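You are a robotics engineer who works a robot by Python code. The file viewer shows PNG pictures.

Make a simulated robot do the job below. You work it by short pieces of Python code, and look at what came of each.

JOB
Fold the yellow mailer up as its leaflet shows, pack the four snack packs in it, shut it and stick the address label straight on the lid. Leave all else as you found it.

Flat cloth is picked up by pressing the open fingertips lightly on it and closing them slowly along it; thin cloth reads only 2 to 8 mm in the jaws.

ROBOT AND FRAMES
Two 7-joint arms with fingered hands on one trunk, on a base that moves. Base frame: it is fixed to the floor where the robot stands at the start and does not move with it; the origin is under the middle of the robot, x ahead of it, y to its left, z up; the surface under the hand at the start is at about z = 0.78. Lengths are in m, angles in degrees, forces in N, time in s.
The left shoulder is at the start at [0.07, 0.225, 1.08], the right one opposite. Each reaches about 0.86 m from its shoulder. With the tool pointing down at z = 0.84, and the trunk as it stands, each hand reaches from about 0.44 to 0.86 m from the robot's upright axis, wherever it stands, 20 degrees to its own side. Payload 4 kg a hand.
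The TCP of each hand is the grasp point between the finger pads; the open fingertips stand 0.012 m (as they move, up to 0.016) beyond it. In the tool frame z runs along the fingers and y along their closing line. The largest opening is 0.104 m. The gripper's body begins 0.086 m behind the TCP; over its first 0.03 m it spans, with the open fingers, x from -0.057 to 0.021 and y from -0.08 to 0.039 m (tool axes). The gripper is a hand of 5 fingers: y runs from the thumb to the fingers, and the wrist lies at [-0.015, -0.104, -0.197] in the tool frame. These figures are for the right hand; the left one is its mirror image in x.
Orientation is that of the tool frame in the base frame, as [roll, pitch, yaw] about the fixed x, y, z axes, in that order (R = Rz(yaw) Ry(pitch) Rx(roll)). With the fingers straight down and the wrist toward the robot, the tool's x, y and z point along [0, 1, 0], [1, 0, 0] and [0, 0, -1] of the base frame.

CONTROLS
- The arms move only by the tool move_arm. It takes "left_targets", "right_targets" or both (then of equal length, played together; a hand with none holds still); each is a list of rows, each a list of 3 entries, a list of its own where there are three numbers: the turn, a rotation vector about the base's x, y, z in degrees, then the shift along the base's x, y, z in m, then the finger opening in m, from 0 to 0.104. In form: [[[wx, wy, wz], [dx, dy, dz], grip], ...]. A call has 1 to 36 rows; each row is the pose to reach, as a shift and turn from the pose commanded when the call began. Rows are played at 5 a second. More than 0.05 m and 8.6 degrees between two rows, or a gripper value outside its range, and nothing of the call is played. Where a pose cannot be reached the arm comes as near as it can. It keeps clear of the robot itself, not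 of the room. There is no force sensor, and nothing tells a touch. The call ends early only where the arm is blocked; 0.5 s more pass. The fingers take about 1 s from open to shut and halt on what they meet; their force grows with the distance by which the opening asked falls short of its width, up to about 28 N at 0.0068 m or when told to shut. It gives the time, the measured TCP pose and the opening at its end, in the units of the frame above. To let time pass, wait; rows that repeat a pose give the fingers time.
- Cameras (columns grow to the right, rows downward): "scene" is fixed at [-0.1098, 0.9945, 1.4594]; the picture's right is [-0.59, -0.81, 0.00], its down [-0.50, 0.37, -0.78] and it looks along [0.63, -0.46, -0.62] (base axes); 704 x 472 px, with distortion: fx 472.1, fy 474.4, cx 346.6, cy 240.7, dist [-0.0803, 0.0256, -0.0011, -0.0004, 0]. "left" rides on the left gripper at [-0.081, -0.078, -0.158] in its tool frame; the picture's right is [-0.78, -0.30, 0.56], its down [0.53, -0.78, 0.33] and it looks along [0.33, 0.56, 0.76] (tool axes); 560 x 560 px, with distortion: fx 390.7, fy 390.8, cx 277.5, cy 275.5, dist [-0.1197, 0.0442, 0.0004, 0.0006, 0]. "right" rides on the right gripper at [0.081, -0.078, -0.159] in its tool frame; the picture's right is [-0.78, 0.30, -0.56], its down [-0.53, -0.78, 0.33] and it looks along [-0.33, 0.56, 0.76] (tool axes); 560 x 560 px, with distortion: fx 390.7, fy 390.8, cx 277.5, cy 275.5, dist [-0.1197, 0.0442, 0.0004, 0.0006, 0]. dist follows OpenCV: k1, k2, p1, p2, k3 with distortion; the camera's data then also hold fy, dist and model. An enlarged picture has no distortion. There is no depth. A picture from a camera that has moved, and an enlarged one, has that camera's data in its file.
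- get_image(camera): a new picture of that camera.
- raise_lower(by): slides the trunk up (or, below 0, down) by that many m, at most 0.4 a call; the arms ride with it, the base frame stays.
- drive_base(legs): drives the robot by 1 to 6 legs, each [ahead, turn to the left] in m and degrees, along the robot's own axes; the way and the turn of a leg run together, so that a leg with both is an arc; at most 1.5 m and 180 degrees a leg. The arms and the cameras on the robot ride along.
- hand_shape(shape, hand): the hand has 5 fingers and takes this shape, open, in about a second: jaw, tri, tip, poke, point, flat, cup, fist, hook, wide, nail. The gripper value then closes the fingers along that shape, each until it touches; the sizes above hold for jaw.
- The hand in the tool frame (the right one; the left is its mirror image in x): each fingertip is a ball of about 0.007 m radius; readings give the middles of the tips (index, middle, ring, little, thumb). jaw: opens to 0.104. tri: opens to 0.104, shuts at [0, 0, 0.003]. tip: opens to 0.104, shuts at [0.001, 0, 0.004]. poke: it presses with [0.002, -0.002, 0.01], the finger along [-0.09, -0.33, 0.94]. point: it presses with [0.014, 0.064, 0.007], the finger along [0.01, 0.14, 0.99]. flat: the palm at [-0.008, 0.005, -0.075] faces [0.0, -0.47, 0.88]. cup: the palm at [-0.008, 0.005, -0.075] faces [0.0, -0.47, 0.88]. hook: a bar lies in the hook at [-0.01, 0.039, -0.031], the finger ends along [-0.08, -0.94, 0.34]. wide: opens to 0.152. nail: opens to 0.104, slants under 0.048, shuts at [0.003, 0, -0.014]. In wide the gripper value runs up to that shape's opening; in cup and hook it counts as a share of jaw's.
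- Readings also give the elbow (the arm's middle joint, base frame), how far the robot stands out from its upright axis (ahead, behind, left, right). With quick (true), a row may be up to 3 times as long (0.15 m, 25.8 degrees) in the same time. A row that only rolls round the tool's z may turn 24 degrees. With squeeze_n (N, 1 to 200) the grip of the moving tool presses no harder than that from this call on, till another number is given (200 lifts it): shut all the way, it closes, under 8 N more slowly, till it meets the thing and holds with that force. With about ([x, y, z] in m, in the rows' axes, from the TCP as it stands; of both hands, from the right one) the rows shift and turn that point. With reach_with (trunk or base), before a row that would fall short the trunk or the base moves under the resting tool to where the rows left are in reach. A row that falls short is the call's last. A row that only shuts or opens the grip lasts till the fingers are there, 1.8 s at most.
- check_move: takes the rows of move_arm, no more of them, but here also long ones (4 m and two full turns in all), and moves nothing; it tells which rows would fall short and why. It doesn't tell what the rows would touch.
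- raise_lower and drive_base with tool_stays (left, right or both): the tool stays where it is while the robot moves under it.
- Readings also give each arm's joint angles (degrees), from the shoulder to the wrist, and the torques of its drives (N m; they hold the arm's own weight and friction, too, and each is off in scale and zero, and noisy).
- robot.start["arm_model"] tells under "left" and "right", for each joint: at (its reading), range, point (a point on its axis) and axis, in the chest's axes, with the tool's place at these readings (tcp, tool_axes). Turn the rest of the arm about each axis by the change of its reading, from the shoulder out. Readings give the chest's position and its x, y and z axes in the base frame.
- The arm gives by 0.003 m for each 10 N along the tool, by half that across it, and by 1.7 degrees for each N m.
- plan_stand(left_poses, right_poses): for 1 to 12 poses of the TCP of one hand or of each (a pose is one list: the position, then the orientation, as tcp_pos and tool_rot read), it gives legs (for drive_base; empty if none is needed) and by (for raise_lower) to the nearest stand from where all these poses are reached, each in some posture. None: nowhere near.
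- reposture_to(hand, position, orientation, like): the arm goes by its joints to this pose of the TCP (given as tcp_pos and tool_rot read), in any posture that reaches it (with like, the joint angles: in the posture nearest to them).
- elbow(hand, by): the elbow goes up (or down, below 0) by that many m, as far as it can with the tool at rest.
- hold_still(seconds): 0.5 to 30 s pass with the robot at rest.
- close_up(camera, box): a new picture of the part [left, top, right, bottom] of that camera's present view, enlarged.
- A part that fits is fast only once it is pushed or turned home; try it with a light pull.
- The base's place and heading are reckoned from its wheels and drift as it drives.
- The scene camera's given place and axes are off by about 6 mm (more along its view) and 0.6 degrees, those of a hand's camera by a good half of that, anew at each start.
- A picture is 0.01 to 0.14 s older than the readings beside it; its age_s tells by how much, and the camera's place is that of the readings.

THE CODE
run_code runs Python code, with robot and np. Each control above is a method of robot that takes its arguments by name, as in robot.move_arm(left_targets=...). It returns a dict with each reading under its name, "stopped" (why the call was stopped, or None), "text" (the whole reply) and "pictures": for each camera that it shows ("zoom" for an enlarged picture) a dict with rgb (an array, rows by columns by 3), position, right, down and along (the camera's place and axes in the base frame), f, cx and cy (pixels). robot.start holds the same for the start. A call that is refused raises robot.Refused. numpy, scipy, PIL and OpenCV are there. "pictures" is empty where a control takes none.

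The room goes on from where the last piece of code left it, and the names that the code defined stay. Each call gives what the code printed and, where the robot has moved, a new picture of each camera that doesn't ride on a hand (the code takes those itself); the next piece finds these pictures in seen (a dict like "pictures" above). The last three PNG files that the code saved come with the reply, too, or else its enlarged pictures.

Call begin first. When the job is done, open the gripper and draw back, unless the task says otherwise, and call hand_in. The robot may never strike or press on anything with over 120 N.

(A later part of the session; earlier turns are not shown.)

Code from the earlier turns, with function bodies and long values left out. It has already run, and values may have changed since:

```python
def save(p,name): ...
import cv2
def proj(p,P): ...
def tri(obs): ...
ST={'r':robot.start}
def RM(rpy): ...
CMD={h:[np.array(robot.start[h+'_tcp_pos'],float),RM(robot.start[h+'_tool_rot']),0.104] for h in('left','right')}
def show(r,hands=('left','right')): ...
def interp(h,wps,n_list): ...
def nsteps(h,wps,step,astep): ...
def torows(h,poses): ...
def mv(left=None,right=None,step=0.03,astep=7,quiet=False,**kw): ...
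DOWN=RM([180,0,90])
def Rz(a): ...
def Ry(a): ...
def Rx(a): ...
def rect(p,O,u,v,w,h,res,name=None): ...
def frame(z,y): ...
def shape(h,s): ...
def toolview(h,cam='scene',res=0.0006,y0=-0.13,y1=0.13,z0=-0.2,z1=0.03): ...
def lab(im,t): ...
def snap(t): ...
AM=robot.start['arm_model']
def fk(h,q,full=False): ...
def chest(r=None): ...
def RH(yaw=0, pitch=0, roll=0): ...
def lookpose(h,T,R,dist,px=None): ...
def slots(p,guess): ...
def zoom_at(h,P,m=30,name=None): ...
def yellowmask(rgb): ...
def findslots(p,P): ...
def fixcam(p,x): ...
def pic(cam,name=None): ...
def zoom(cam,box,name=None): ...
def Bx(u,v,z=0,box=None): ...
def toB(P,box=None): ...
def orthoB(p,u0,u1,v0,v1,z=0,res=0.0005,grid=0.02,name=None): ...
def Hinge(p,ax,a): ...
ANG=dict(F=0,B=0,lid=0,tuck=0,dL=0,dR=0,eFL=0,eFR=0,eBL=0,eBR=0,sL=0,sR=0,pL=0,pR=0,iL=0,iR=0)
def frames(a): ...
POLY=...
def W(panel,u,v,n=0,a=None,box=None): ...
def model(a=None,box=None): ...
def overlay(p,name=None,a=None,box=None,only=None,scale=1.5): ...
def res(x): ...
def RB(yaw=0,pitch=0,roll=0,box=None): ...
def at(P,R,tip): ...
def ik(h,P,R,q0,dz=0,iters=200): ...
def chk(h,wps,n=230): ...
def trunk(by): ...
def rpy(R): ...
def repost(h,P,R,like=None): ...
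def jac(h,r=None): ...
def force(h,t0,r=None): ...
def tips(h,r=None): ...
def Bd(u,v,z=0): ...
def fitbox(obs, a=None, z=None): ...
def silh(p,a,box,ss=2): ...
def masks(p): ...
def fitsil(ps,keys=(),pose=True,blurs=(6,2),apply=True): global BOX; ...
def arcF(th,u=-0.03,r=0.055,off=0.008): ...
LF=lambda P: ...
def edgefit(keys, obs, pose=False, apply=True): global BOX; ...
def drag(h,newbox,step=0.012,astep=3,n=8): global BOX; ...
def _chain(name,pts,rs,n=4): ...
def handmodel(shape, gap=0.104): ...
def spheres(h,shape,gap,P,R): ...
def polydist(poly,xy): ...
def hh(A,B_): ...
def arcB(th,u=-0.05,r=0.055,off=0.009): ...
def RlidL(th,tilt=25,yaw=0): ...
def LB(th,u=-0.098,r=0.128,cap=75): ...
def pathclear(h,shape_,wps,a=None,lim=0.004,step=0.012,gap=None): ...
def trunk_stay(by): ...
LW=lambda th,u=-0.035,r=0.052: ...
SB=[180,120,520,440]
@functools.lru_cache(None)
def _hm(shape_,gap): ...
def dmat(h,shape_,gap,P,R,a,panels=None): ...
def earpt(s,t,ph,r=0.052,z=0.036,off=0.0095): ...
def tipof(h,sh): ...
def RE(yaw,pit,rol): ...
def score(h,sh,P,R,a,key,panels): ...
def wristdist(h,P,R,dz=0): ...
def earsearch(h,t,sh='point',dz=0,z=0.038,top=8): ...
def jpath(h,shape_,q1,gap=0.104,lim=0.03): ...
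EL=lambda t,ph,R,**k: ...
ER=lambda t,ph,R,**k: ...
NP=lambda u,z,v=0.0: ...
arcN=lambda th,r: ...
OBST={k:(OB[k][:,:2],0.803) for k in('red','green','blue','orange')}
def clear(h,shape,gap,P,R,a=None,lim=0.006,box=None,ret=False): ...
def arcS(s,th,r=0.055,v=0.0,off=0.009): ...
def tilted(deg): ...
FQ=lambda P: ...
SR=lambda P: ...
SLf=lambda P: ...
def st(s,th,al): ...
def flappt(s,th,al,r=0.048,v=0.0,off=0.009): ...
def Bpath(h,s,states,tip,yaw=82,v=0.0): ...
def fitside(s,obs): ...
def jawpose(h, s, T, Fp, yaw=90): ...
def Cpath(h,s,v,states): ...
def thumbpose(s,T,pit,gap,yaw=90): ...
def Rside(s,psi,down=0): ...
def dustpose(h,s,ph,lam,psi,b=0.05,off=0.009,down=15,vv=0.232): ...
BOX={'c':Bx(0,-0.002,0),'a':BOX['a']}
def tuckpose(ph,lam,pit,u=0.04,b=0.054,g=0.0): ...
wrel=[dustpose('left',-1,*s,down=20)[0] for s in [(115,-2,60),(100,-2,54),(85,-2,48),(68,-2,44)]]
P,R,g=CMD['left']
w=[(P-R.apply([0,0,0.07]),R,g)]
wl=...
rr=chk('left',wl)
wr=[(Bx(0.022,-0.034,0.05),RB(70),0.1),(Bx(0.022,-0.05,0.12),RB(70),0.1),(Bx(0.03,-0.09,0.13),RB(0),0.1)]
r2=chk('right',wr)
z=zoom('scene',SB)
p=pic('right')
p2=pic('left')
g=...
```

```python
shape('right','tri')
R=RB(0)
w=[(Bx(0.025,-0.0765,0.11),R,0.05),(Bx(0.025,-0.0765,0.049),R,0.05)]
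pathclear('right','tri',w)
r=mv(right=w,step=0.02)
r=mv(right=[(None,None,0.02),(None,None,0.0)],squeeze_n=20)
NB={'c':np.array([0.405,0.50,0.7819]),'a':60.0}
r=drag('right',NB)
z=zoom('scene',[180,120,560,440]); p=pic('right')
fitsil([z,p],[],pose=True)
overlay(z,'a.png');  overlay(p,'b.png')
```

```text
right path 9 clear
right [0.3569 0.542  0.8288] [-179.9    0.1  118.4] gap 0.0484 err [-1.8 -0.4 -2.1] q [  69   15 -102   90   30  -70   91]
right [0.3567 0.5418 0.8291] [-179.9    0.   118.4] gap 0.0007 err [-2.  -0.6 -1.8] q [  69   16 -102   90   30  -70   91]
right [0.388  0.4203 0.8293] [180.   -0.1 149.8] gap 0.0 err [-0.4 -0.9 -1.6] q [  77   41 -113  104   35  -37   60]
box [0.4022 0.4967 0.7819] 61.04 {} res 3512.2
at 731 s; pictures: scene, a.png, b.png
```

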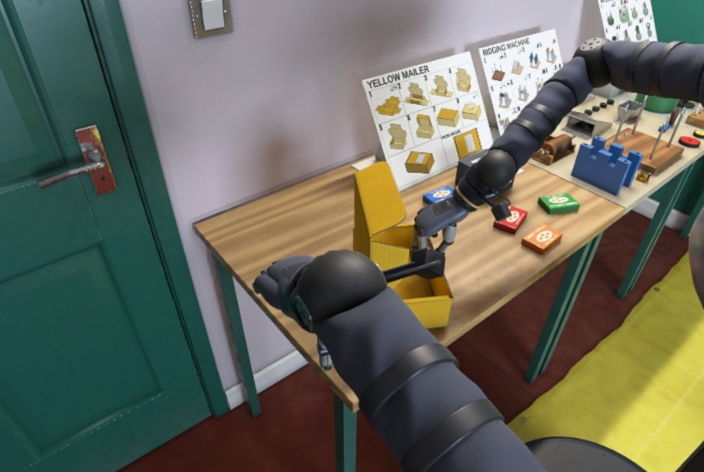

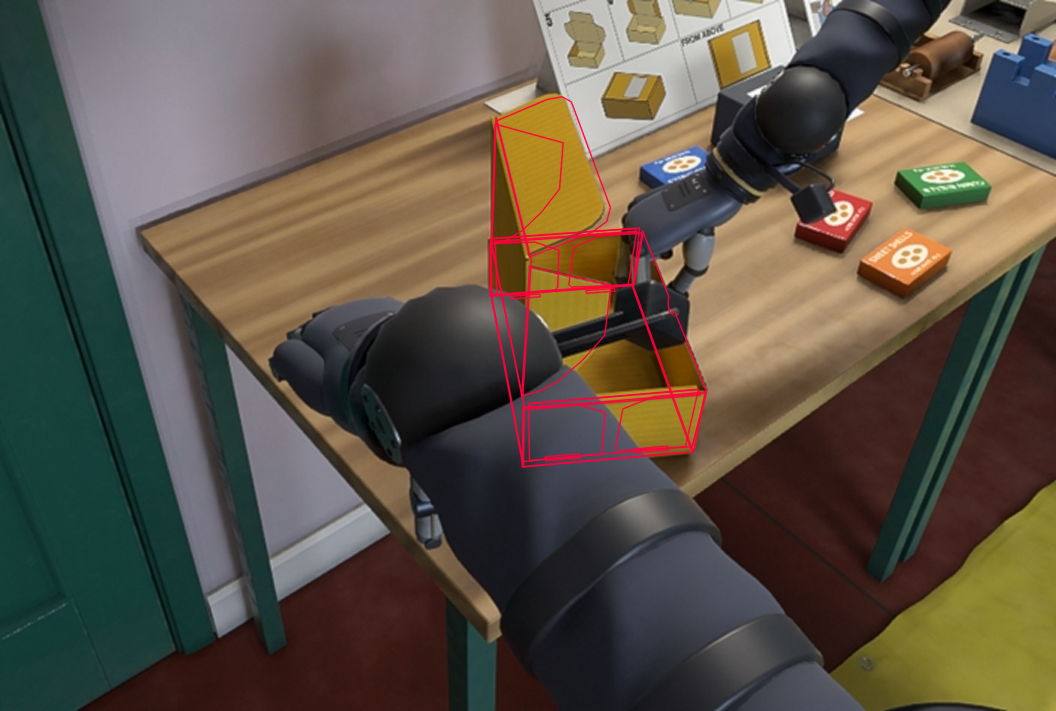

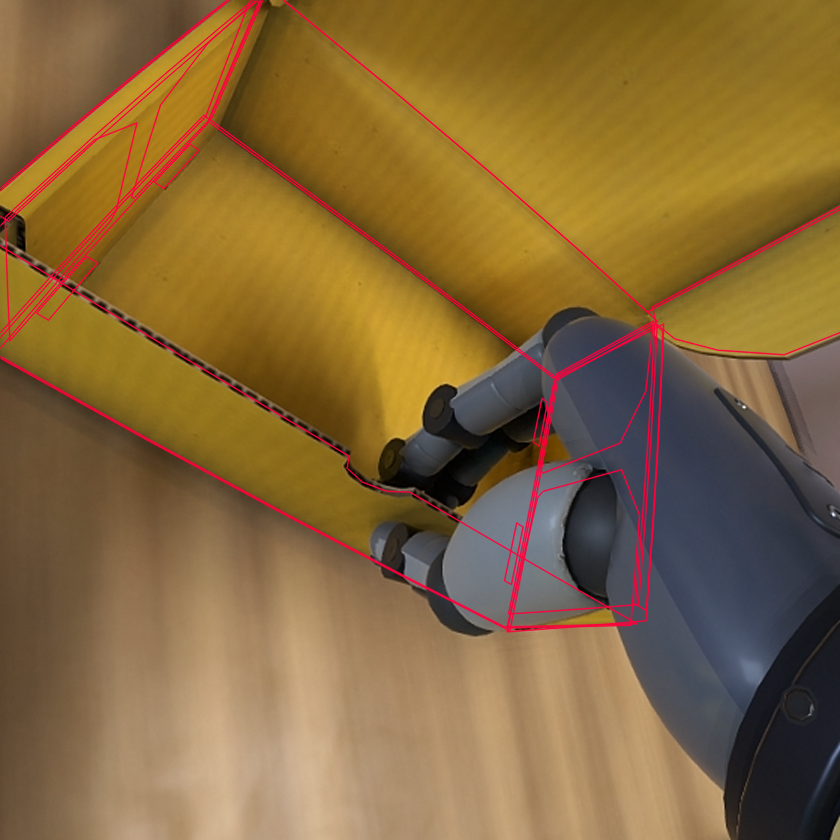

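```python
from scipy.optimize import brentq
def closepose(th,ph,gap=0.084,b=0.04,u=0.0,offT=0.009,offF=0.009,box=None):
    a=dict(ANG,lid=th,tuck=ph)
    T=W('tuck',u,0.291+b,-offT,a=a,box=box); D=gap+0.0145
    f=lambda s:np.linalg.norm(W('lid',u,0.291-s,-offF,a=a,box=box)-T)-D
    s=brentq(f,0.015,0.14); F=W('lid',u,0.291-s,-offF,a=a,box=box)
    bb=box or BOX; d=F-T; ev=np.array([np.cos(np.radians(bb['a'])),np.sin(np.radians(bb['a'])),0])
    pit=np.degrees(np.arctan2(d[2],d@ev))+1.0
    R=RB(0,pit,0,box=box)
    return (at(T,R,[0,-(gap/2+0.0078),0.0025]),R,gap),a,s,pit
def stoppose(u=-0.03,z=0.04,off=0.0,roll=-22,pitch=15,box=None,gap=0.1):
    R=RB(-93,pitch,roll,box=box)
    return (at(Bx(u,0.0757+0.007+off,z,box=box),R,[-0.003,0,0.003]),R,gap)
STC=[(2,66),(15,73),(30,85),(45,98),(55,104),(63,104),(68,104)]
for NB in [BOX,{'c':np.array([0.40,0.47,0.7819]),'a':70.0}]:
    q=np.array([77,41,-113,104,35,-37,60.])
    S=stoppose(box=NB,pitch=0)
    print('stop',np.round(ik('left',S[0],S[1],np.array([46,40,-60,80,82,-50,-30.]))[0]),clear('left','jaw',0.1,S[0],S[1],box=NB,a=dict(ANG,lid=2)))
    for th,ph in STC:
        w_,a,s,pit=closepose(th,ph,box=NB,u=0.0)
        q,e=ik('right',w_[0],w_[1],q)
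        print(th,ph,'s %.3f pit %.0f'%(s,pit),np.round(q),round(e,1),clear('right','jaw',w_[2],w_[0],w_[1],a=a,box=NB),'|',hh(('jaw',0.1,S[0],S[1]),('jaw',w_[2],w_[0],w_[1])))
```

```text
stop [ 57.  10. -57.  38.  92. -63. -42.] cam-lid:-13 cam-tuck:-10 cam-dL:-8 indexT-B:-7 index1-lid:2 thumbT-B:4
2 66 s 0.066 pit -63 [ 84. -19. -80.   7.  73. -99.  -9.] 49.3 thumbT-tuck:-2 indexT-lid:0 middleT-lid:0 ringT-lid:4 | palm1/index2 6
15 73 s 0.069 pit -48 [ 83. -19. -79.   4.  74. -96. -12.] 0.7 thumbT-tuck:-2 indexT-lid:0 middleT-lid:0 ringT-lid:4 | palm1/index1 17
30 85 s 0.075 pit -31 [ 81. -17. -79.   4.  78. -91. -15.] 54.0 thumbT-tuck:-2 indexT-lid:0 middleT-lid:0 ringT-lid:4 | palm1/index1 31
45 98 s 0.083 pit -15 [ 79. -14. -79.   4.  84. -85. -20.] 97.0 thumbT-tuck:-2 indexT-lid:0 middleT-lid:0 ringT-lid:4 thumb1-lid:5 | palmT/index2 42
55 104 s 0.087 pit -5 [ 76. -11. -79.   4.  91. -80. -26.] 120.4 thumbT-tuck:-2 indexT-lid:0 middleT-lid:0 thumb1-lid:1 ringT-lid:4 | index0/middle2 47
63 104 s 0.087 pit 3 [ 74.  -8. -78.   4.  98. -76. -35.] 137.9 thumbT-tuck:-2 indexT-lid:0 middleT-lid:0 thumb1-lid:1 ringT-lid:4 | index1/ringT 51
68 104 s 0.087 pit 8 [ 72.  -5. -77.   4. 105. -74. -43.] 147.0 thumbT-tuck:-2 indexT-lid:0 middleT-lid:0 thumb1-lid:1 ringT-lid:4 | index1/ringT 53
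stop [ 52.  17. -61.  59.  85. -54. -20.] cam-lid:-13 cam-tuck:-10 cam-dL:-8 indexT-B:-7 index1-lid:2 thumbT-B:4
2 66 s 0.066 pit -63 [  83.  -20.  -81.    7.   69. -102.  -17.] 31.7 thumbT-tuck:-2 indexT-lid:0 middleT-lid:0 ringT-lid:4 | palm1/index2 6
15 73 s 0.069 pit -48 [ 83. -19. -79.   4.  72. -99. -21.] 15.9 thumbT-tuck:-2 indexT-lid:0 middleT-lid:0 ringT-lid:4 | palm1/index1 17
30 85 s 0.075 pit -31 [ 81. -15. -78.   4.  78. -94. -25.] 65.8 thumbT-tuck:-2 indexT-lid:0 middleT-lid:0 ringT-lid:4 | palm1/index1 31
45 98 s 0.083 pit -15 [ 78. -11. -77.   4.  87. -88. -32.] 104.8 thumbT-tuck:-2 indexT-lid:0 middleT-lid:0 ringT-lid:4 thumb1-lid:5 | palmT/index2 42
55 104 s 0.087 pit -5 [ 75.  -7. -75.   4.  95. -84. -41.] 124.5 thumbT-tuck:-2 indexT-lid:0 middleT-lid:0 thumb1-lid:1 ringT-lid:4 | index0/middle2 47
63 104 s 0.087 pit 3 [ 72.  -2. -72.   4. 103. -82. -52.] 138.0 thumbT-tuck:-2 indexT-lid:0 middleT-lid:0 thumb1-lid:1 ringT-lid:4 | index1/ringT 51
68 104 s 0.087 pit 8 [ 70.   1. -70.   4. 111. -80. -61.] 144.0 thumbT-tuck:-2 indexT-lid:0 middleT-lid:0 thumb1-lid:1 ringT-lid:4 | index1/ringT 53
at 731 s; pictures: none, as the robot has not moved
```

```python
def lidpose(th,s,pit,gap=0.104,u=0.0,offF=0.009,box=None,ph=66):
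    a=dict(ANG,lid=th,tuck=ph); R=RB(0,pit,0,box=box)
    return (at(W('lid',u,0.291-s,-offF,a=a,box=box),R,[0,gap/2+0.007,0.004]),R,gap),a
def closepose(th,ph,s=0.05,b=0.04,u=0.0,offT=0.0095,offF=0.009,box=None):
    a=dict(ANG,lid=th,tuck=ph)
    T=W('tuck',u,0.291+b,-offT,a=a,box=box); F=W('lid',u,0.291-s,-offF,a=a,box=box)
    bb=box or BOX; d=F-T; ev=np.array([np.cos(np.radians(bb['a'])),np.sin(np.radians(bb['a'])),0])
    gap=np.linalg.norm(d)-0.0148
    pit=np.degrees(np.arctan2(d[2],d@ev))+1.0
    R=RB(0,pit,0,box=box)
    return (at(F,R,[0,gap/2+0.007,0.004]),R,gap),a,pit
def stoppose(u=-0.02,z=0.04,off=0.0,roll=-22,pitch=0,box=None,gap=0.1,yaw=-87.5):
    R=RB(yaw,pitch,roll,box=box)
    return (at(Bx(u,0.0757+0.0075+off,z,box=box),R,[-0.003,0,0.003]),R,gap)
for NB in [BOX,{'c':np.array([0.39,0.46,0.7819]),'a':75.0}]:
    q0=np.array([77,41,-113,104,35,-37,60.])
    S=stoppose(box=NB)
    print('stop',np.round(ik('left',S[0],S[1],np.array([46,40,-60,80,82,-50,-30.]))[0]),clear('left','jaw',0.1,S[0],S[1],box=NB,a=dict(ANG,lid=40)))
    for th,s,pit in [(2,0.035,-25),(15,0.04,-25),(30,0.045,-25)]:
        w_,a=lidpose(th,s,pit,box=NB); q,e=ik('right',w_[0],w_[1],q0)
        print(th,np.round(q),round(e,1),clear('right','jaw',w_[2],w_[0],w_[1],a=a,box=NB))
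    for th,ph in [(35,66),(45,80),(52,95),(57,104),(63,104),(69,104)]:
        w_,a,pit=closepose(th,ph,box=NB,u=0.0)
        q,e=ik('right',w_[0],w_[1],q0)
        print(th,ph,'gap %.3f pit %.0f'%(w_[2],pit),np.round(q),round(e,1),clear('right','jaw',w_[2],w_[0],w_[1],a=a,box=NB),'|',hh(('jaw',0.1,S[0],S[1]),('jaw',w_[2],w_[0],w_[1])))
print(AM['right']['range'])
```

```text
stop [ 56.  11. -58.  42.  90. -59. -34.] indexT-B:-1 thumbT-B:-1
2 [ 88.  15. -92.  71.  85. -76.  21.] 0.0 indexT-lid:-0 middleT-lid:-0 ringT-lid:2
15 [ 89.  20. -94.  78.  85. -75.  25.] 0.0 indexT-lid:-0 middleT-lid:0 ringT-lid:2
30 [ 89.  23. -96.  84.  84. -72.  28.] 0.0 indexT-lid:-0 middleT-lid:0 ringT-lid:3
35 66 gap 0.070 pit -26 [ 87.  21. -96.  80.  84. -73.  26.] 0.0 thumbT-tuck:-1 indexT-lid:-0 middleT-lid:-0 ringT-lid:4 | cam/index0 55
45 80 gap 0.065 pit -10 [  90.   32. -105.   98.   69.  -53.   41.] 0.0 thumbT-tuck:-1 indexT-lid:0 middleT-lid:-0 ringT-lid:3 | cam/index0 65
52 95 gap 0.059 pit 3 [  87.   38. -110.  108.   45.  -42.   58.] 0.0 thumbT-tuck:-1 indexT-lid:0 middleT-lid:-0 ringT-lid:3 | cam/index0 78
57 104 gap 0.054 pit 12 [  78.   43. -105.  111.   26.  -39.   66.] 0.0 thumbT-tuck:-1 indexT-lid:0 middleT-lid:0 ringT-lid:3 | cam/index0 87
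63 104 gap 0.054 pit 18 [  69.   46. -100.  112.   12.  -37.   71.] 0.0 thumbT-tuck:-1 indexT-lid:-0 middleT-lid:-0 ringT-lid:3 | index0/middleT 93
69 104 gap 0.054 pit 24 [ 59.  48. -94. 112.  -2. -34.  76.] 0.0 thumbT-tuck:-1 indexT-lid:-0 middleT-lid:-0 ringT-lid:3 | index0/middleT 97
stop [ 48.  21. -62.  71.  72. -48.   1.] indexT-B:-1 thumbT-B:-1
2 [ 89.  22. -93.  81.  87. -75.  11.] 0.0 indexT-lid:0 middleT-lid:0 ringT-lid:2
15 [ 89.  26. -95.  87.  87. -73.  13.] 0.0 indexT-lid:-0 middleT-lid:-0 ringT-lid:2
30 [ 90.  30. -97.  92.  86. -71.  14.] 0.0 indexT-lid:0 middleT-lid:0 ringT-lid:3
35 66 gap 0.070 pit -26 [ 88.  27. -97.  88.  86. -71.  13.] 0.0 thumbT-tuck:-1 indexT-lid:-0 middleT-lid:0 ringT-lid:4 | cam/index0 55
45 80 gap 0.065 pit -10 [  89.   39. -105.  103.   76.  -49.   20.] 0.0 thumbT-tuck:-1 indexT-lid:0 middleT-lid:-0 ringT-lid:3 | cam/index0 65
52 95 gap 0.059 pit 3 [  94.   44. -119.  110.   58.  -27.   36.] 0.0 thumbT-tuck:-1 indexT-lid:-0 middleT-lid:-0 ringT-lid:3 | cam/index0 78
57 104 gap 0.054 pit 12 [  87.   49. -117.  111.   37.  -20.   50.] 0.0 thumbT-tuck:-1 indexT-lid:0 middleT-lid:-0 ringT-lid:3 | cam/index0 87
63 104 gap 0.054 pit 18 [  76.   54. -108.  112.   24.  -17.   54.] 0.0 thumbT-tuck:-1 indexT-lid:-0 middleT-lid:-0 ringT-lid:3 | index0/middleT 93
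69 104 gap 0.054 pit 24 [ 61.  56. -95. 111.  13. -13.  55.] 0.0 thumbT-tuck:-1 indexT-lid:-0 middleT-lid:-0 ringT-lid:3 | index0/middleT 97
[[-66.0, 170.0], [-23.0, 147.0], [-147.0, 147.0], [2.0, 144.0], [-164.0, 164.0], [-115.0, 115.0], [-172.0, 172.0]]
at 731 s; pictures: none, as the robot has not moved
```

```python
P,R,g=CMD['right']
r=mv(right=[(P,R,0.02),(P,R,0.045)],quiet=True)
r=mv(right=[(P+[0,0,0.07],R,0.045),(Bx(0.025,-0.11,0.14),R,0.06)],step=0.02)
pb=pic('right'); z=zoom('scene',[180,120,560,440])
fitsil([z,pb],['lid','tuck'],pose=True)
shape('right','jaw')
Rw=lambda yaw,pit=0,roll=0: Rz(yaw)*Ry(-pit)*Rx(roll)*DOWN
R=Rw(15,0); P=lookpose('right',[0.38,0.10,0.8],R,0.36); print(P)
w=[(P,R,0.104)]; pathclear('right','jaw',w); rr=chk('right',w)
if 'every row' in rr['text']: r=mv(right=w)
p1=pic('right','a.png'); overlay(pb,'b.png')
print({k:(np.round(v[0],3).tolist(),v[1]) for k,v in OBST.items()})
```

```text
right [0.3705 0.3875 0.9196] [180.    0.  149.8] gap 0.0582 err [-0.3 -0.8 -2.3] q [  89   51 -113  119   45  -44   56]
box [0.4035 0.4969 0.7819] 61.22 {'lid': np.float64(1.8), 'tuck': np.float64(66.8)} res 3574.4
[ 0.2614 -0.0127  0.924 ]
right path 35 clear
right right hand would fall short: row 1 (row 1: joint 4 at its end (1 is at the shoulder); short by 0.196 m and 21.0 degrees; another posture of the arm reaches the last pose; with reach_with the robot looks for a place from which the 
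{'red': ([[0.376, 0.152], [0.428, 0.17], [0.458, 0.085], [0.405, 0.068]], 0.803), 'green': ([[0.38, 0.011], [0.433, -0.01], [0.398, -0.094], [0.347, -0.074]], 0.803), 'blue': ([[0.558, 0.236], [0.614, 0.232], [0.609, 0.142], [0.554, 0.146]], 0.803), 'orange': ([[0.292, 0.164], [0.346, 0.167], [0.352, 0.077], [0.297, 0.074]], 0.803), 'disp': ([[0.505, 0.105], [0.635, 0.11], [0.64, -0.02], [0.51, -0.025]], 0.858), 'label': ([[0.481, 0.077], [0.593, 0.085], [0.599, 0.005], [0.487, 0.001]], 0.858), 'leaflet': ([[0.675, 0.285], [0.86, 0.29], [0.88, -0.17], [0.695, -0.17]], 1.06)}
at 736 s; pictures: scene, a.png, b.png
```

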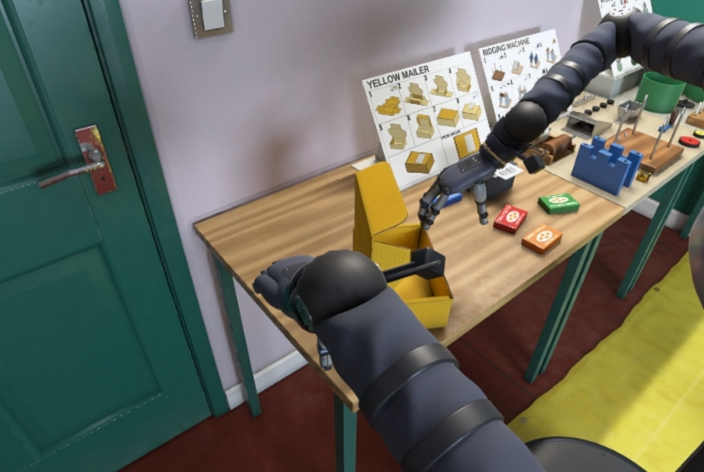

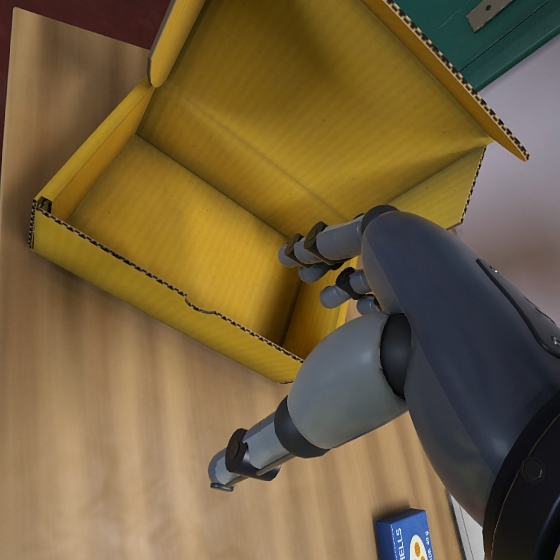

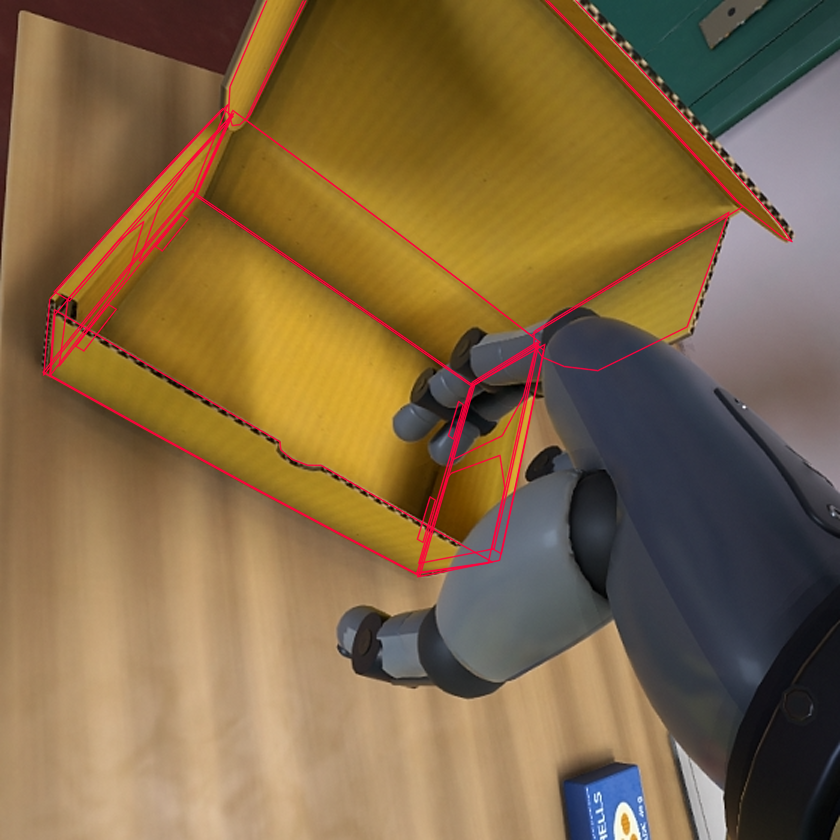

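```python
c,A=chest(); print(c, ST['r'].keys())
def packinfo(k):
    P=np.array(OBST[k][0]); c=P.mean(0); e=[(P[1]-P[0]+P[2]-P[3])/2,(P[3]-P[0]+P[2]-P[1])/2]; e.sort(key=np.linalg.norm)
    y1=np.degrees(np.arctan2(e[0][1],e[0][0])); y2=np.degrees(np.arctan2(e[1][1],e[1][0]))+90
    wrap=lambda a:(a+90)%180-90
    return c,(wrap(y1)*0.3+wrap(y2)*0.7)
q0=np.array([40,30,-40,100,40,-60,0.])
for k in ('red','orange','green','blue'):
    c2,y=packinfo(k); print(k,np.round(c2,4),round(y,1))
    for dz in (0,0.08):
        out=[]
        for zz in (0.79,0.86,0.92):
            q,e=ik('right',np.r_[c2,zz],Rw(y),q0,dz=dz); out.append((np.round(q).astype(int).tolist(),round(e)))
        print('  ',dz,out)
for dz in (0,0.08):
    for u in (-0.048,0.048):
        q,e=ik('right',Bx(u,0,0.012),RB(0),q0,dz=dz); print(dz,u,np.round(q),round(e))
for u in(-0.047,0.047):
  for v in (0.0,-0.005,0.005):
    print(u,v,clear('right','jaw',0.072,Bx(u,v,0.0135),RB(0),lim=0.012),'|',clear('right','jaw',0.072,Bx(u,v,0.11),RB(0),lim=0.012))
```

```text
[-0.1232  0.2921  1.2424] dict_keys(['stopped', 'text', 'time_s', 'left_tcp_pos', 'left_tool_rot', 'left_finger_gap', 'left_shape', 'left_fingertips', 'left_joint angles', 'left_joint torques', 'left_elbow', 'right_tcp_pos', 'right_tool_rot', 'right_finger_gap', 'right_shape', 'right_fingertips', 'right_joint angles', 'right_joint torques', 'right_elbow', 'trunk travel left (down, up)', 'robot x, y, heading', 'stands out', 'chest position', 'chest axes', 'pictures'])
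red [0.4167 0.1189] 19.0
   0 [([-21, 33, 11, 114, 27, -59, 13], 0), ([18, 88, -56, 123, 24, -42, 76], 0), ([-12, 33, 23, 129, 34, -85, 11], 0)]
   0.08 [([-19, 33, 2, 100, 23, -45, 16], 0), ([-21, 33, 10, 112, 26, -57, 13], 0), ([11, 85, -51, 121, 21, -41, 76], 0)]
orange [0.3218 0.1204] 3.5
   0 [([-32, 11, 15, 129, 5, -64, 20], 0), ([12, 88, -62, 140, 5, -65, 104], 0), ([65, 96, -100, 142, 27, -60, 90], 23)]
   0.08 [([-32, 9, 12, 115, 2, -50, 21], 0), ([-33, 11, 15, 128, 5, -62, 20], 0), ([6, 85, -58, 137, 2, -65, 105], 0)]
green [ 0.3895 -0.0418] -21.9
   0 [([17, 93, -75, 115, 7, -49, 126], 0), ([37, 103, -87, 124, 17, -50, 115], 0), ([50, 110, -88, 130, 29, -52, 101], 0)]
   0.08 [([-23, 13, 32, 101, 7, -53, 26], 0), ([13, 91, -72, 113, 6, -49, 126], 0), ([32, 100, -84, 121, 13, -49, 119], 0)]
blue [0.5839 0.1891] -3.5
   0 [([20, 35, -19, 82, 13, -65, 46], 0), ([23, 39, -18, 90, 18, -75, 45], 0), ([28, 42, -18, 95, 22, -83, 45], 0)]
   0.08 [([20, 30, -21, 67, 9, -52, 47], 0), ([20, 35, -19, 80, 13, -63, 46], 0), ([22, 38, -18, 88, 17, -72, 45], 0)]
0 -0.048 [ 29.  16. -49.  89.  24. -62.  13.] 0
0 0.048 [ 34.  22. -45.  81.  37. -56.   2.] 0
0.08 -0.048 [ 26.  12. -49.  76.  22. -49.   9.] 0
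0.08 0.048 [ 32.  18. -47.  67.  37. -44.  -5.] 0
-0.047 0.0 indexT-base:2 middleT-base:2 thumbT-base:3 indexT-table:4 ringT-base:6 | 
-0.047 -0.005 indexT-base:2 middleT-base:2 thumbT-base:3 indexT-table:4 ringT-base:6 | 
-0.047 0.005 indexT-base:2 middleT-base:2 thumbT-base:3 indexT-table:4 ringT-base:6 index1-B:11 middle1-B:11 ring1-B:11 | little1-lid:10 index1-lid:10 middle1-lid:10 ring1-lid:10
0.047 0.0 little0-dR:1 indexT-base:2 middleT-base:2 thumbT-base:3 palmT-dR:4 indexT-table:4 ringT-base:6 little1-iR:9 | little0-dR:1 palmT-dR:3
0.047 -0.005 little0-dR:2 indexT-base:2 middleT-base:2 thumbT-base:3 indexT-table:4 ringT-base:6 palmT-dR:7 little1-iR:9 | little0-dR:1 palmT-dR:4
0.047 0.005 little0-dR:1 palmT-dR:2 indexT-base:2 middleT-base:2 thumbT-base:3 indexT-table:4 ringT-base:6 little1-iR:9 | little0-dR:1 palmT-dR:2 little1-lid:10 index1-lid:10 middle1-lid:10 ring1-lid:10
at 736 s; pictures: none, as the robot has not moved
```

```python
print(ST['r']['trunk travel left (down, up)'])
r=trunk(0.08); show(ST['r'])
R=Rw(19,0); P=np.array([0.40,0.11,0.93])
w=[(np.array([0.40,0.25,0.98]),Rw(40),0.104),(P,R,0.104)]; pathclear('right','jaw',w); rr=chk('right',w)
if 'every row' in rr['text']: r=mv(right=w)
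p1=pic('right','a.png')
R=Rw(0,0); P=np.array([0.36,0.0,0.92]); w=[(P,R,0.104)]; pathclear('right','jaw',w); rr=chk('right',w)
if 'every row' in rr['text']: r=mv(right=w)
p2=pic('right','b.png')
```

```text
[-0.735, 0.205]
chest [-0.1221, 0.2923, 1.3193]
left [0.2405 0.8012 1.0974] [169.9  -0.1  80.1] gap 0.1031 err [ 0.5  1.2 -2.6] q [ 46  70 -45 106  83 -50  -7]
right [0.3698 0.3883 0.9997] [-179.9   -0.1  149.8] gap 0.1027 err [-1.  -0.  -2.2] q [  90   51 -114  119   45  -43   56]
right path 25 clear
right every row is in reach
right [0.3991 0.1096 0.9289] [-179.9   -0.1  109.1] gap 0.1027 err [-0.9 -0.4 -1.1] q [  73   90 -116  124   17  -40   82]
right path 10 clear
right every row is in reach
right [ 0.3599 -0.0004  0.9169] [179.9  -0.2  90.3] gap 0.1027 err [-0.1 -0.4 -3.1] q [  70  105 -120  126    6  -40   98]
at 741 s; pictures: scene, a.png, b.png
```

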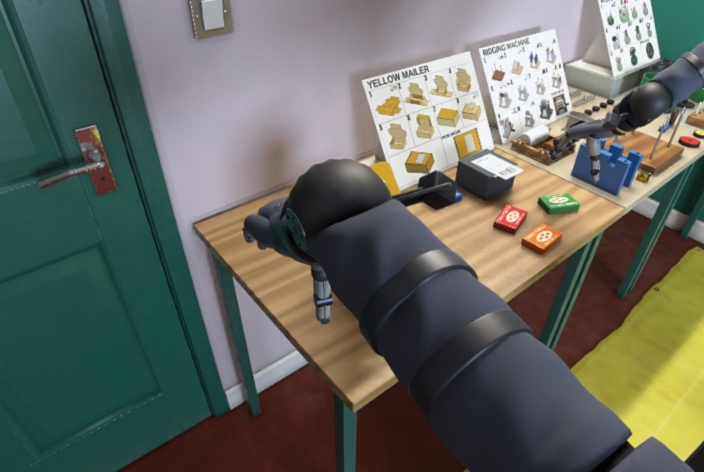

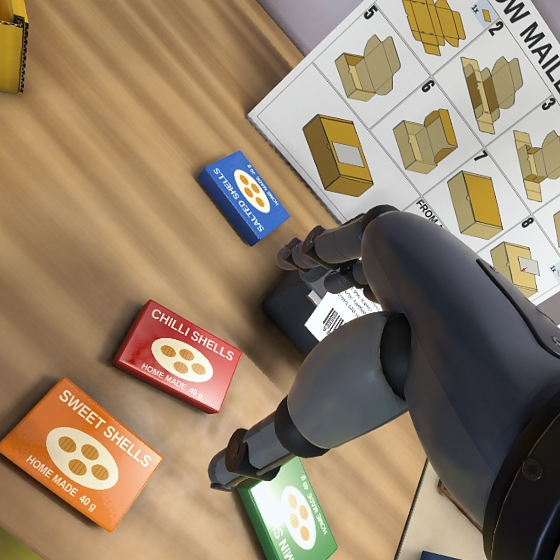

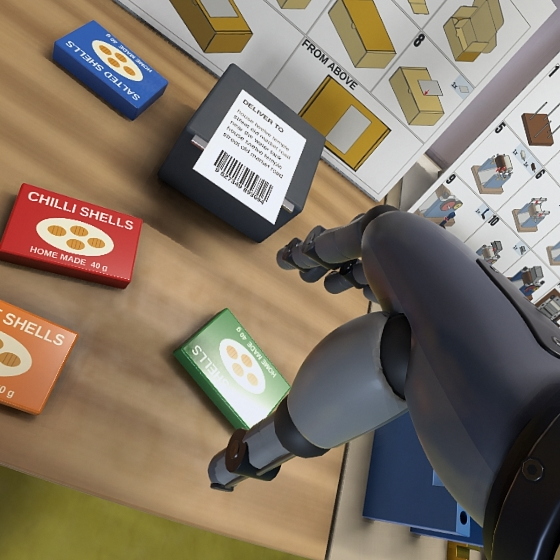

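```python
for a_,b_ in [((151,299),(24,183)),((242,350),(142,221)),((219,410),(128,282)),((162,458),(79,334)),((112,531),(40,412)),((242,151),(82,22))]:
    print(tri([(p1,a_),(p2,b_)]))
w=[(np.array([0.20,0.74,0.90]),Rw(-5,10),0.104)]; pathclear('left','jaw',w); rr=chk('left',w)
if 'every row' in rr['text']: r=mv(left=w); print(r['left_elbow'])
```

```text
(array([0.4296, 0.1703, 0.7924]), [0.0004, 0.0004])
(array([0.4621, 0.0857, 0.787 ]), [0.0011, 0.0011])
(array([0.4078, 0.0686, 0.7907]), [0.0016, 0.0016])
(array([0.3538, 0.0786, 0.7911]), [0.0003, 0.0003])
(array([0.2998, 0.0733, 0.7932]), [0.0003, 0.0003])
(array([0.5836, 0.2249, 0.8191]), [0.0056, 0.0056])
left path 18 clear
left every row is in reach
left [0.1991 0.7395 0.9002] [170.    0.1  84.9] gap 0.1031 err [-0.9 -0.5  0.2] q [ 21  64 -50 108  46 -27  14]
[-0.2257, 0.8121, 1.1716]
at 744 s; pictures: scene
```

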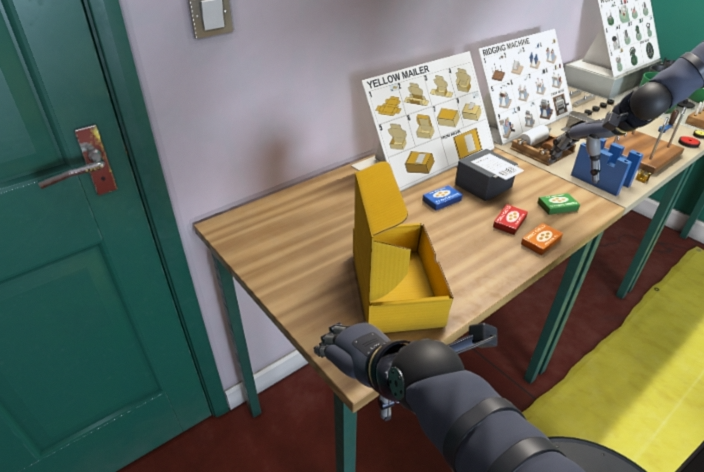

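```python
zp=zoom('scene',[480,180,600,260])
def drawbox(im,p,c,yaw,L=0.091,Wd=0.056,z0=0.78,z1=0.80,col=(0,255,255),s=1):
    ex=np.array([np.cos(np.radians(yaw)),np.sin(np.radians(yaw))]);ey=np.array([-ex[1],ex[0]])
    C=[c+ex*a*Wd/2+ey*b*L/2 for a,b in((-1,-1),(1,-1),(1,1),(-1,1))]
    for zz in(z0,z1):
        uv=(proj(p,np.array([np.r_[x,zz] for x in C]))+0.5)*s-0.5; cv2.polylines(im,[np.round(uv*16).astype(np.int32)],True,col,1,cv2.LINE_AA,4)
save(zp,'a.png')
im=np.ascontiguousarray(zp['rgb']).copy(); im1=cv2.resize(np.ascontiguousarray(p1['rgb']),None,fx=1.5,fy=1.5); 
for k in ('red','orange','green','blue'):
    c2,y=packinfo(k); drawbox(im,zp,c2,y,z1=0.799); drawbox(im1,p1,c2,y,z1=0.799,s=1.5)
save(im,'b.png'); save(im1,'c.png')
```

```text
at 744 s; pictures: a.png, b.png, c.png
```

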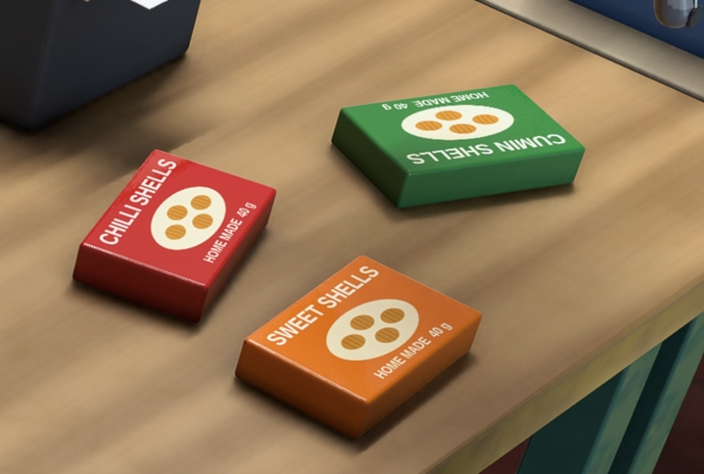

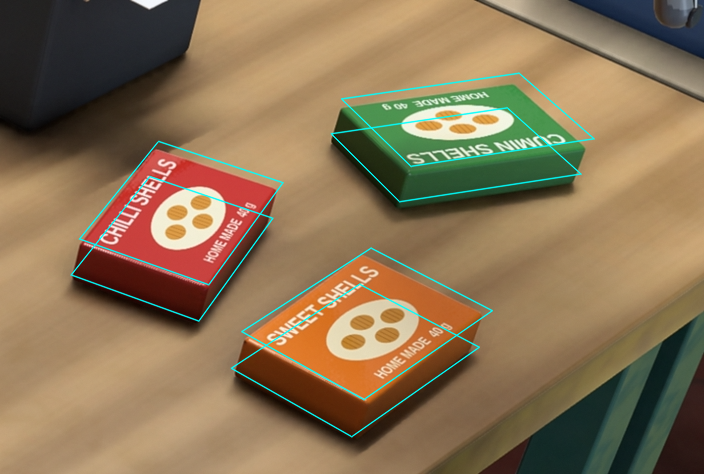

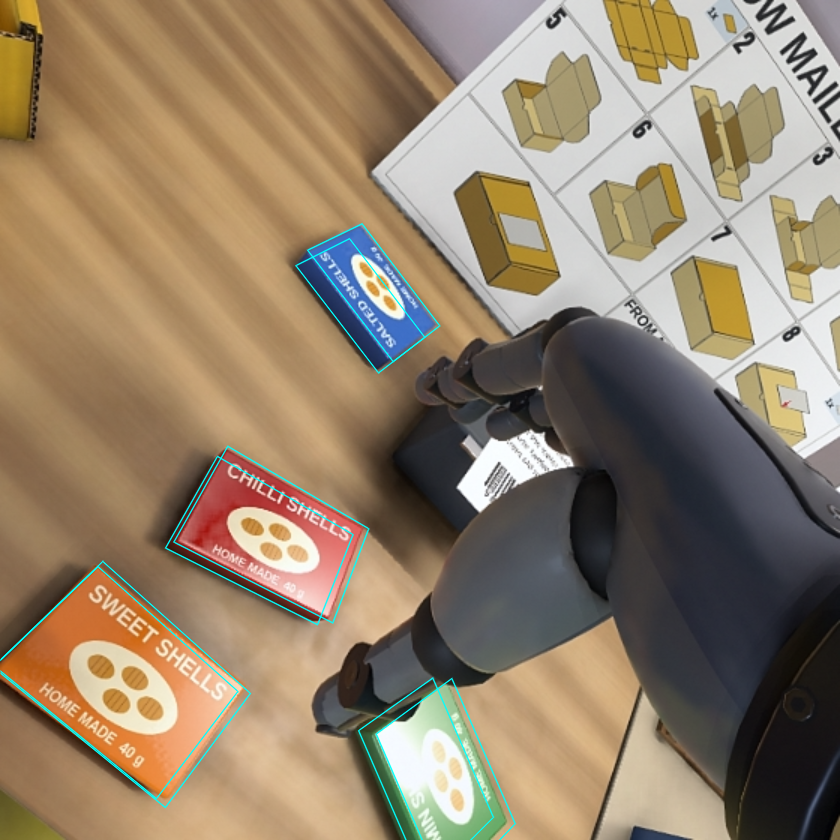

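```python
def pickpose(k,zz,off=0.012,g=0.074):
    c2,y=packinfo(k); R=Rw(y); return (np.r_[c2,zz]+R.apply([off,0,0]),R,g)
for k in ('green','red','orange','blue'):
    for zz in (0.796,0.83,0.87):
        w_=pickpose(k,zz); print(k,zz,[ (d,a,b) for d,a,b in clear('right','jaw',w_[2],w_[0],w_[1],lim=0.006,ret=True) if b not in(k,'table')])
w=[pickpose('green',0.86),pickpose('green',0.815)]
rr=chk('right',w+[pickpose('green',0.796)])
if 'every row' in rr['text']: r=mv(right=w,step=0.02)
print(np.round(tips('right'),4))
pic('right','a.png'); zoom('scene',[480,150,620,260],'b.png')
```

```text
green 0.796 []
green 0.83 []
green 0.87 []
red 0.796 [(np.float64(13.7), 'thumbT', 'orange')]
red 0.83 []
red 0.87 []
orange 0.796 [(np.float64(3.7), 'index2', 'red')]
orange 0.83 []
orange 0.87 []
blue 0.796 []
blue 0.83 []
blue 0.87 []
right every row is in reach
right [ 0.394  -0.0315  0.8138] [180.   -0.1  68.3] gap 0.0724 err [ 0.1 -0.9 -1.2] q [  65   83 -129  107    2  -49  134]
[[ 0.4363 -0.0419  0.8105]
 [ 0.43   -0.0583  0.8096]
 [ 0.4254 -0.0737  0.8133]
 [ 0.4205 -0.0883  0.8278]
 [ 0.353  -0.0143  0.8108]]
at 746 s; pictures: scene, a.png, b.png
```

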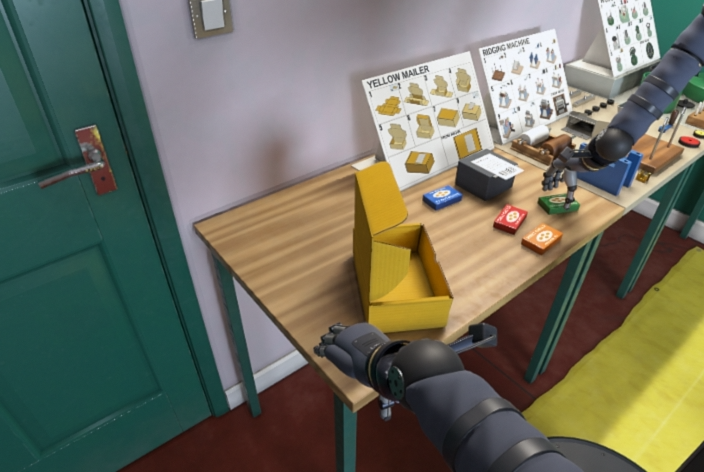

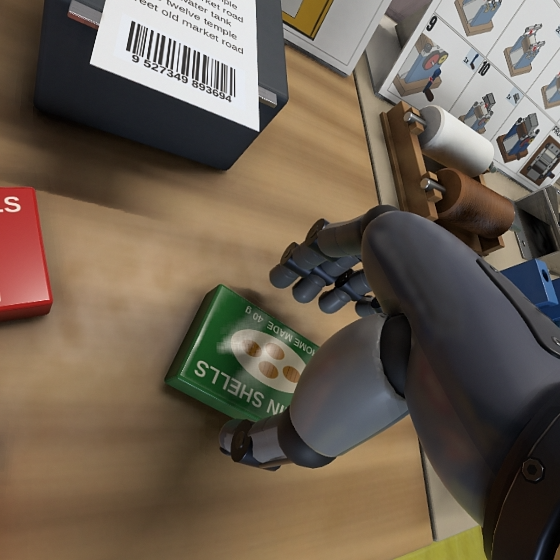

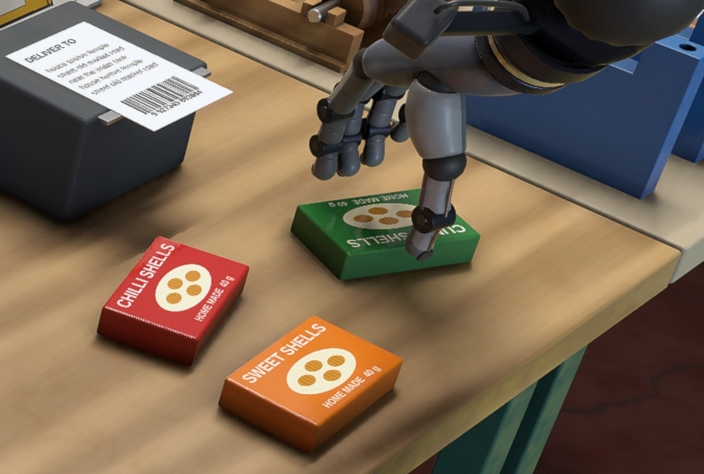

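```python
r=mv(right=pickpose('green',0.795),step=0.008)
r=mv(right=[(None,None,0.0)],squeeze_n=9)
P,R,g=CMD['right']
r=mv(right=[(P+[0,0,0.02],R,0.0),(P+[0,0,0.07],R,0.0)],step=0.012)
pg=pic('right','a.png'); zoom('scene',[480,130,640,260],'b.png')
```

```text
right [ 0.3921 -0.0313  0.7951] [180.   -0.1  68.3] gap 0.0732 err [-1.8 -0.7  0.1] q [  62   79 -129  104    0  -48  139]
right [ 0.3923 -0.0315  0.795 ] [180.    0.   68.3] gap 0.0505 err [-1.6 -0.9  0. ] q [  62   79 -129  104    0  -49  139]
right [ 0.3936 -0.0306  0.8647] [180.    0.   68.3] gap 0.0502 err [-0.3  0.  -0.3] q [  67   91 -123  114    8  -51  123]
at 750 s; pictures: scene, a.png, b.png
```

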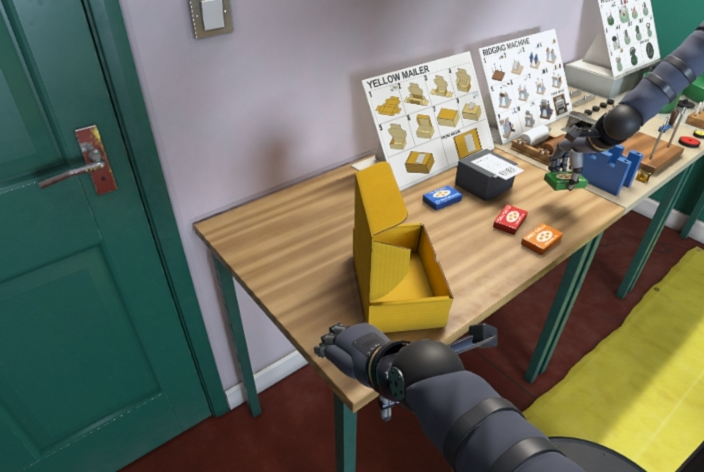

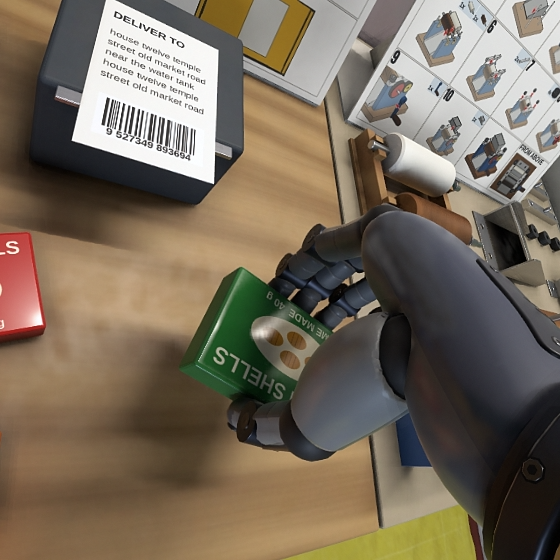

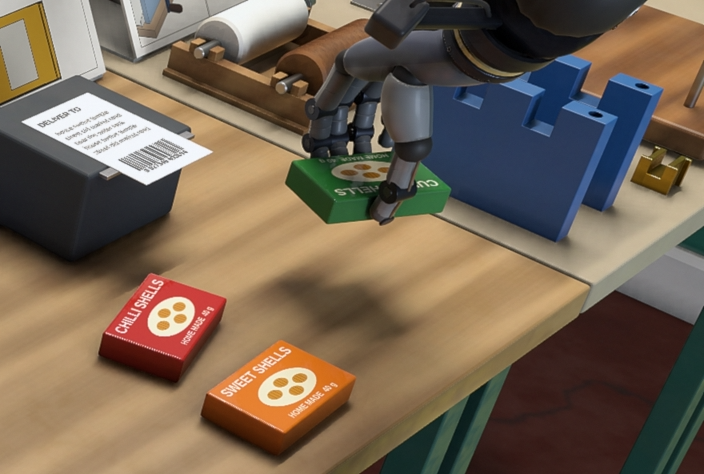

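```python
del OBST['green']
def place(u,z,v=0.0,off=0.012,g=0.0): return (Bx(u-off,v,z),RB(0),g)
def carry(u,first=[]):
    return first+[(np.array([0.385,0.28,0.905]),Rw(40),0.0),place(u,0.11,v=-0.06),place(u,0.11,v=-0.004),place(u,0.06,v=-0.002)]
w=carry(0.0465,[(np.array([0.385,0.05,0.905]),Rw(0),0.0)])
pathclear('right','jaw',w,gap=0.055,lim=0.008); rr=chk('right',w)
if 'every row' in rr['text']: r=mv(right=w,step=0.025)
p=pic('right'); overlay(p,'a.png'); z=zoom('scene',[330,150,500,340],'b.png')
```

```text
right path 51 clear
right every row is in reach
right [0.4312 0.4778 0.8398] [-180.     0.   151.4] gap 0.0492 err [-1.6 -0.7 -2.1] q [  74   26 -119   78   42  -23   57]
at 756 s; pictures: scene, a.png, b.png
```

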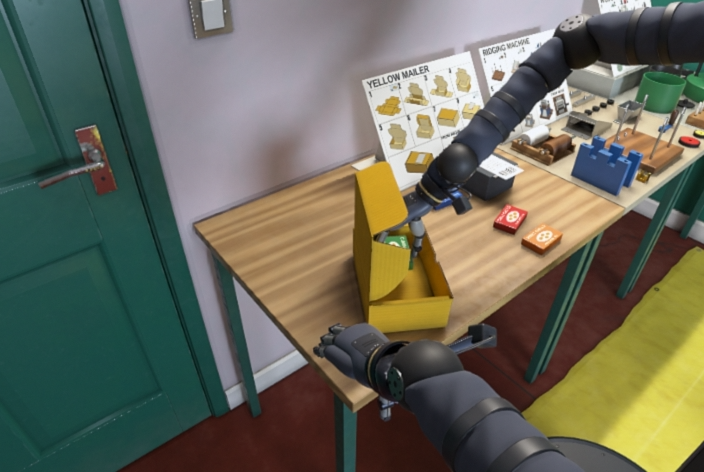

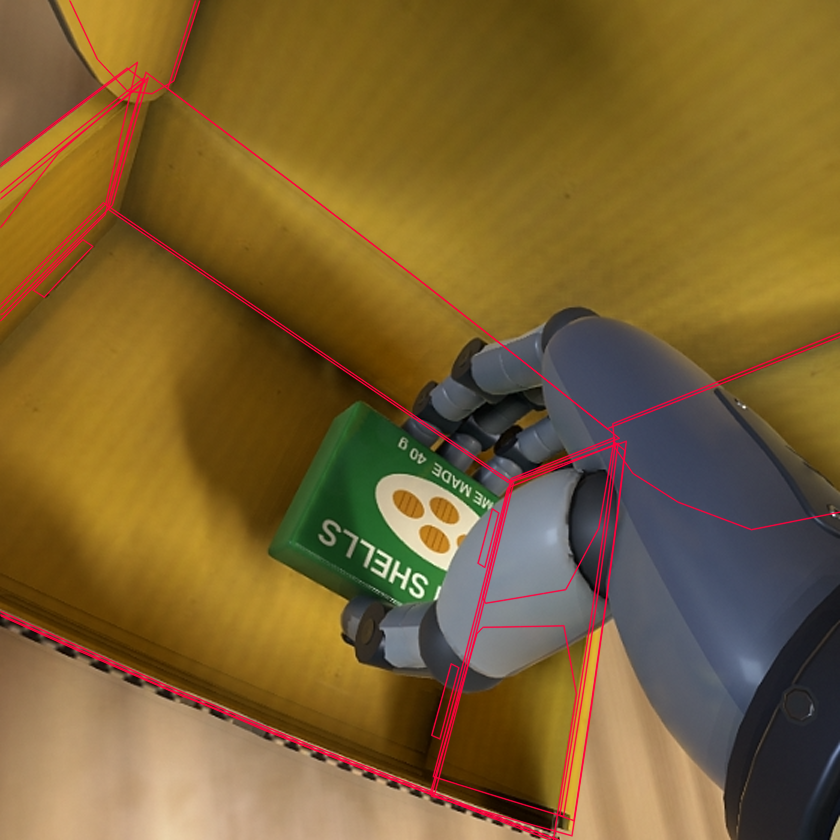

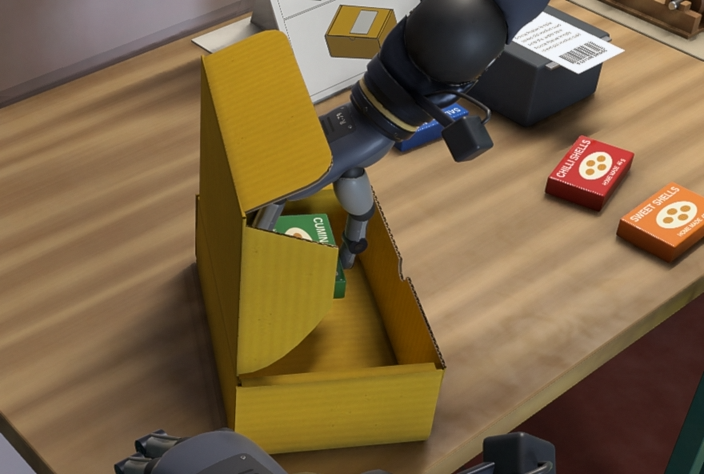

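```python
def setdown(u,z,v=0.0,off=0.012):
    r=mv(right=[place(u,z+0.012,v,off)],step=0.012,quiet=True); r=mv(right=[place(u,z,v,off)],step=0.004)
    r=mv(right=[(None,None,0.06),(None,None,0.074),(None,None,0.074)],quiet=True)
    r=mv(right=[place(u,z+0.025,v,off,g=0.074),place(u,0.10,v-0.004,off,g=0.074)],step=0.015)
setdown(0.0465,0.015)
p=pic('right'); im=overlay(p,only=['base','iR','iL','F']); 
drawbox(im,p,Bx(0.0465,0)[:2],BOX['a'],L=0.088,Wd=0.053,z0=0.7819,z1=0.801,s=1.5); save(im,'a.png'); z=zoom('scene',[330,150,500,340],'b.png')
```

```text
right [0.4328 0.48   0.7982] [179.9   0.  151.4] gap 0.0492 err [-1.  -0.2  1.3] q [  69   22 -119   70   40  -19   58]
right [0.4312 0.4767 0.8808] [179.9   0.  151.4] gap 0.0745 err [-0.6 -0.  -1.1] q [  80   28 -120   85   45  -26   57]
at 761 s; pictures: scene, a.png, b.png
```

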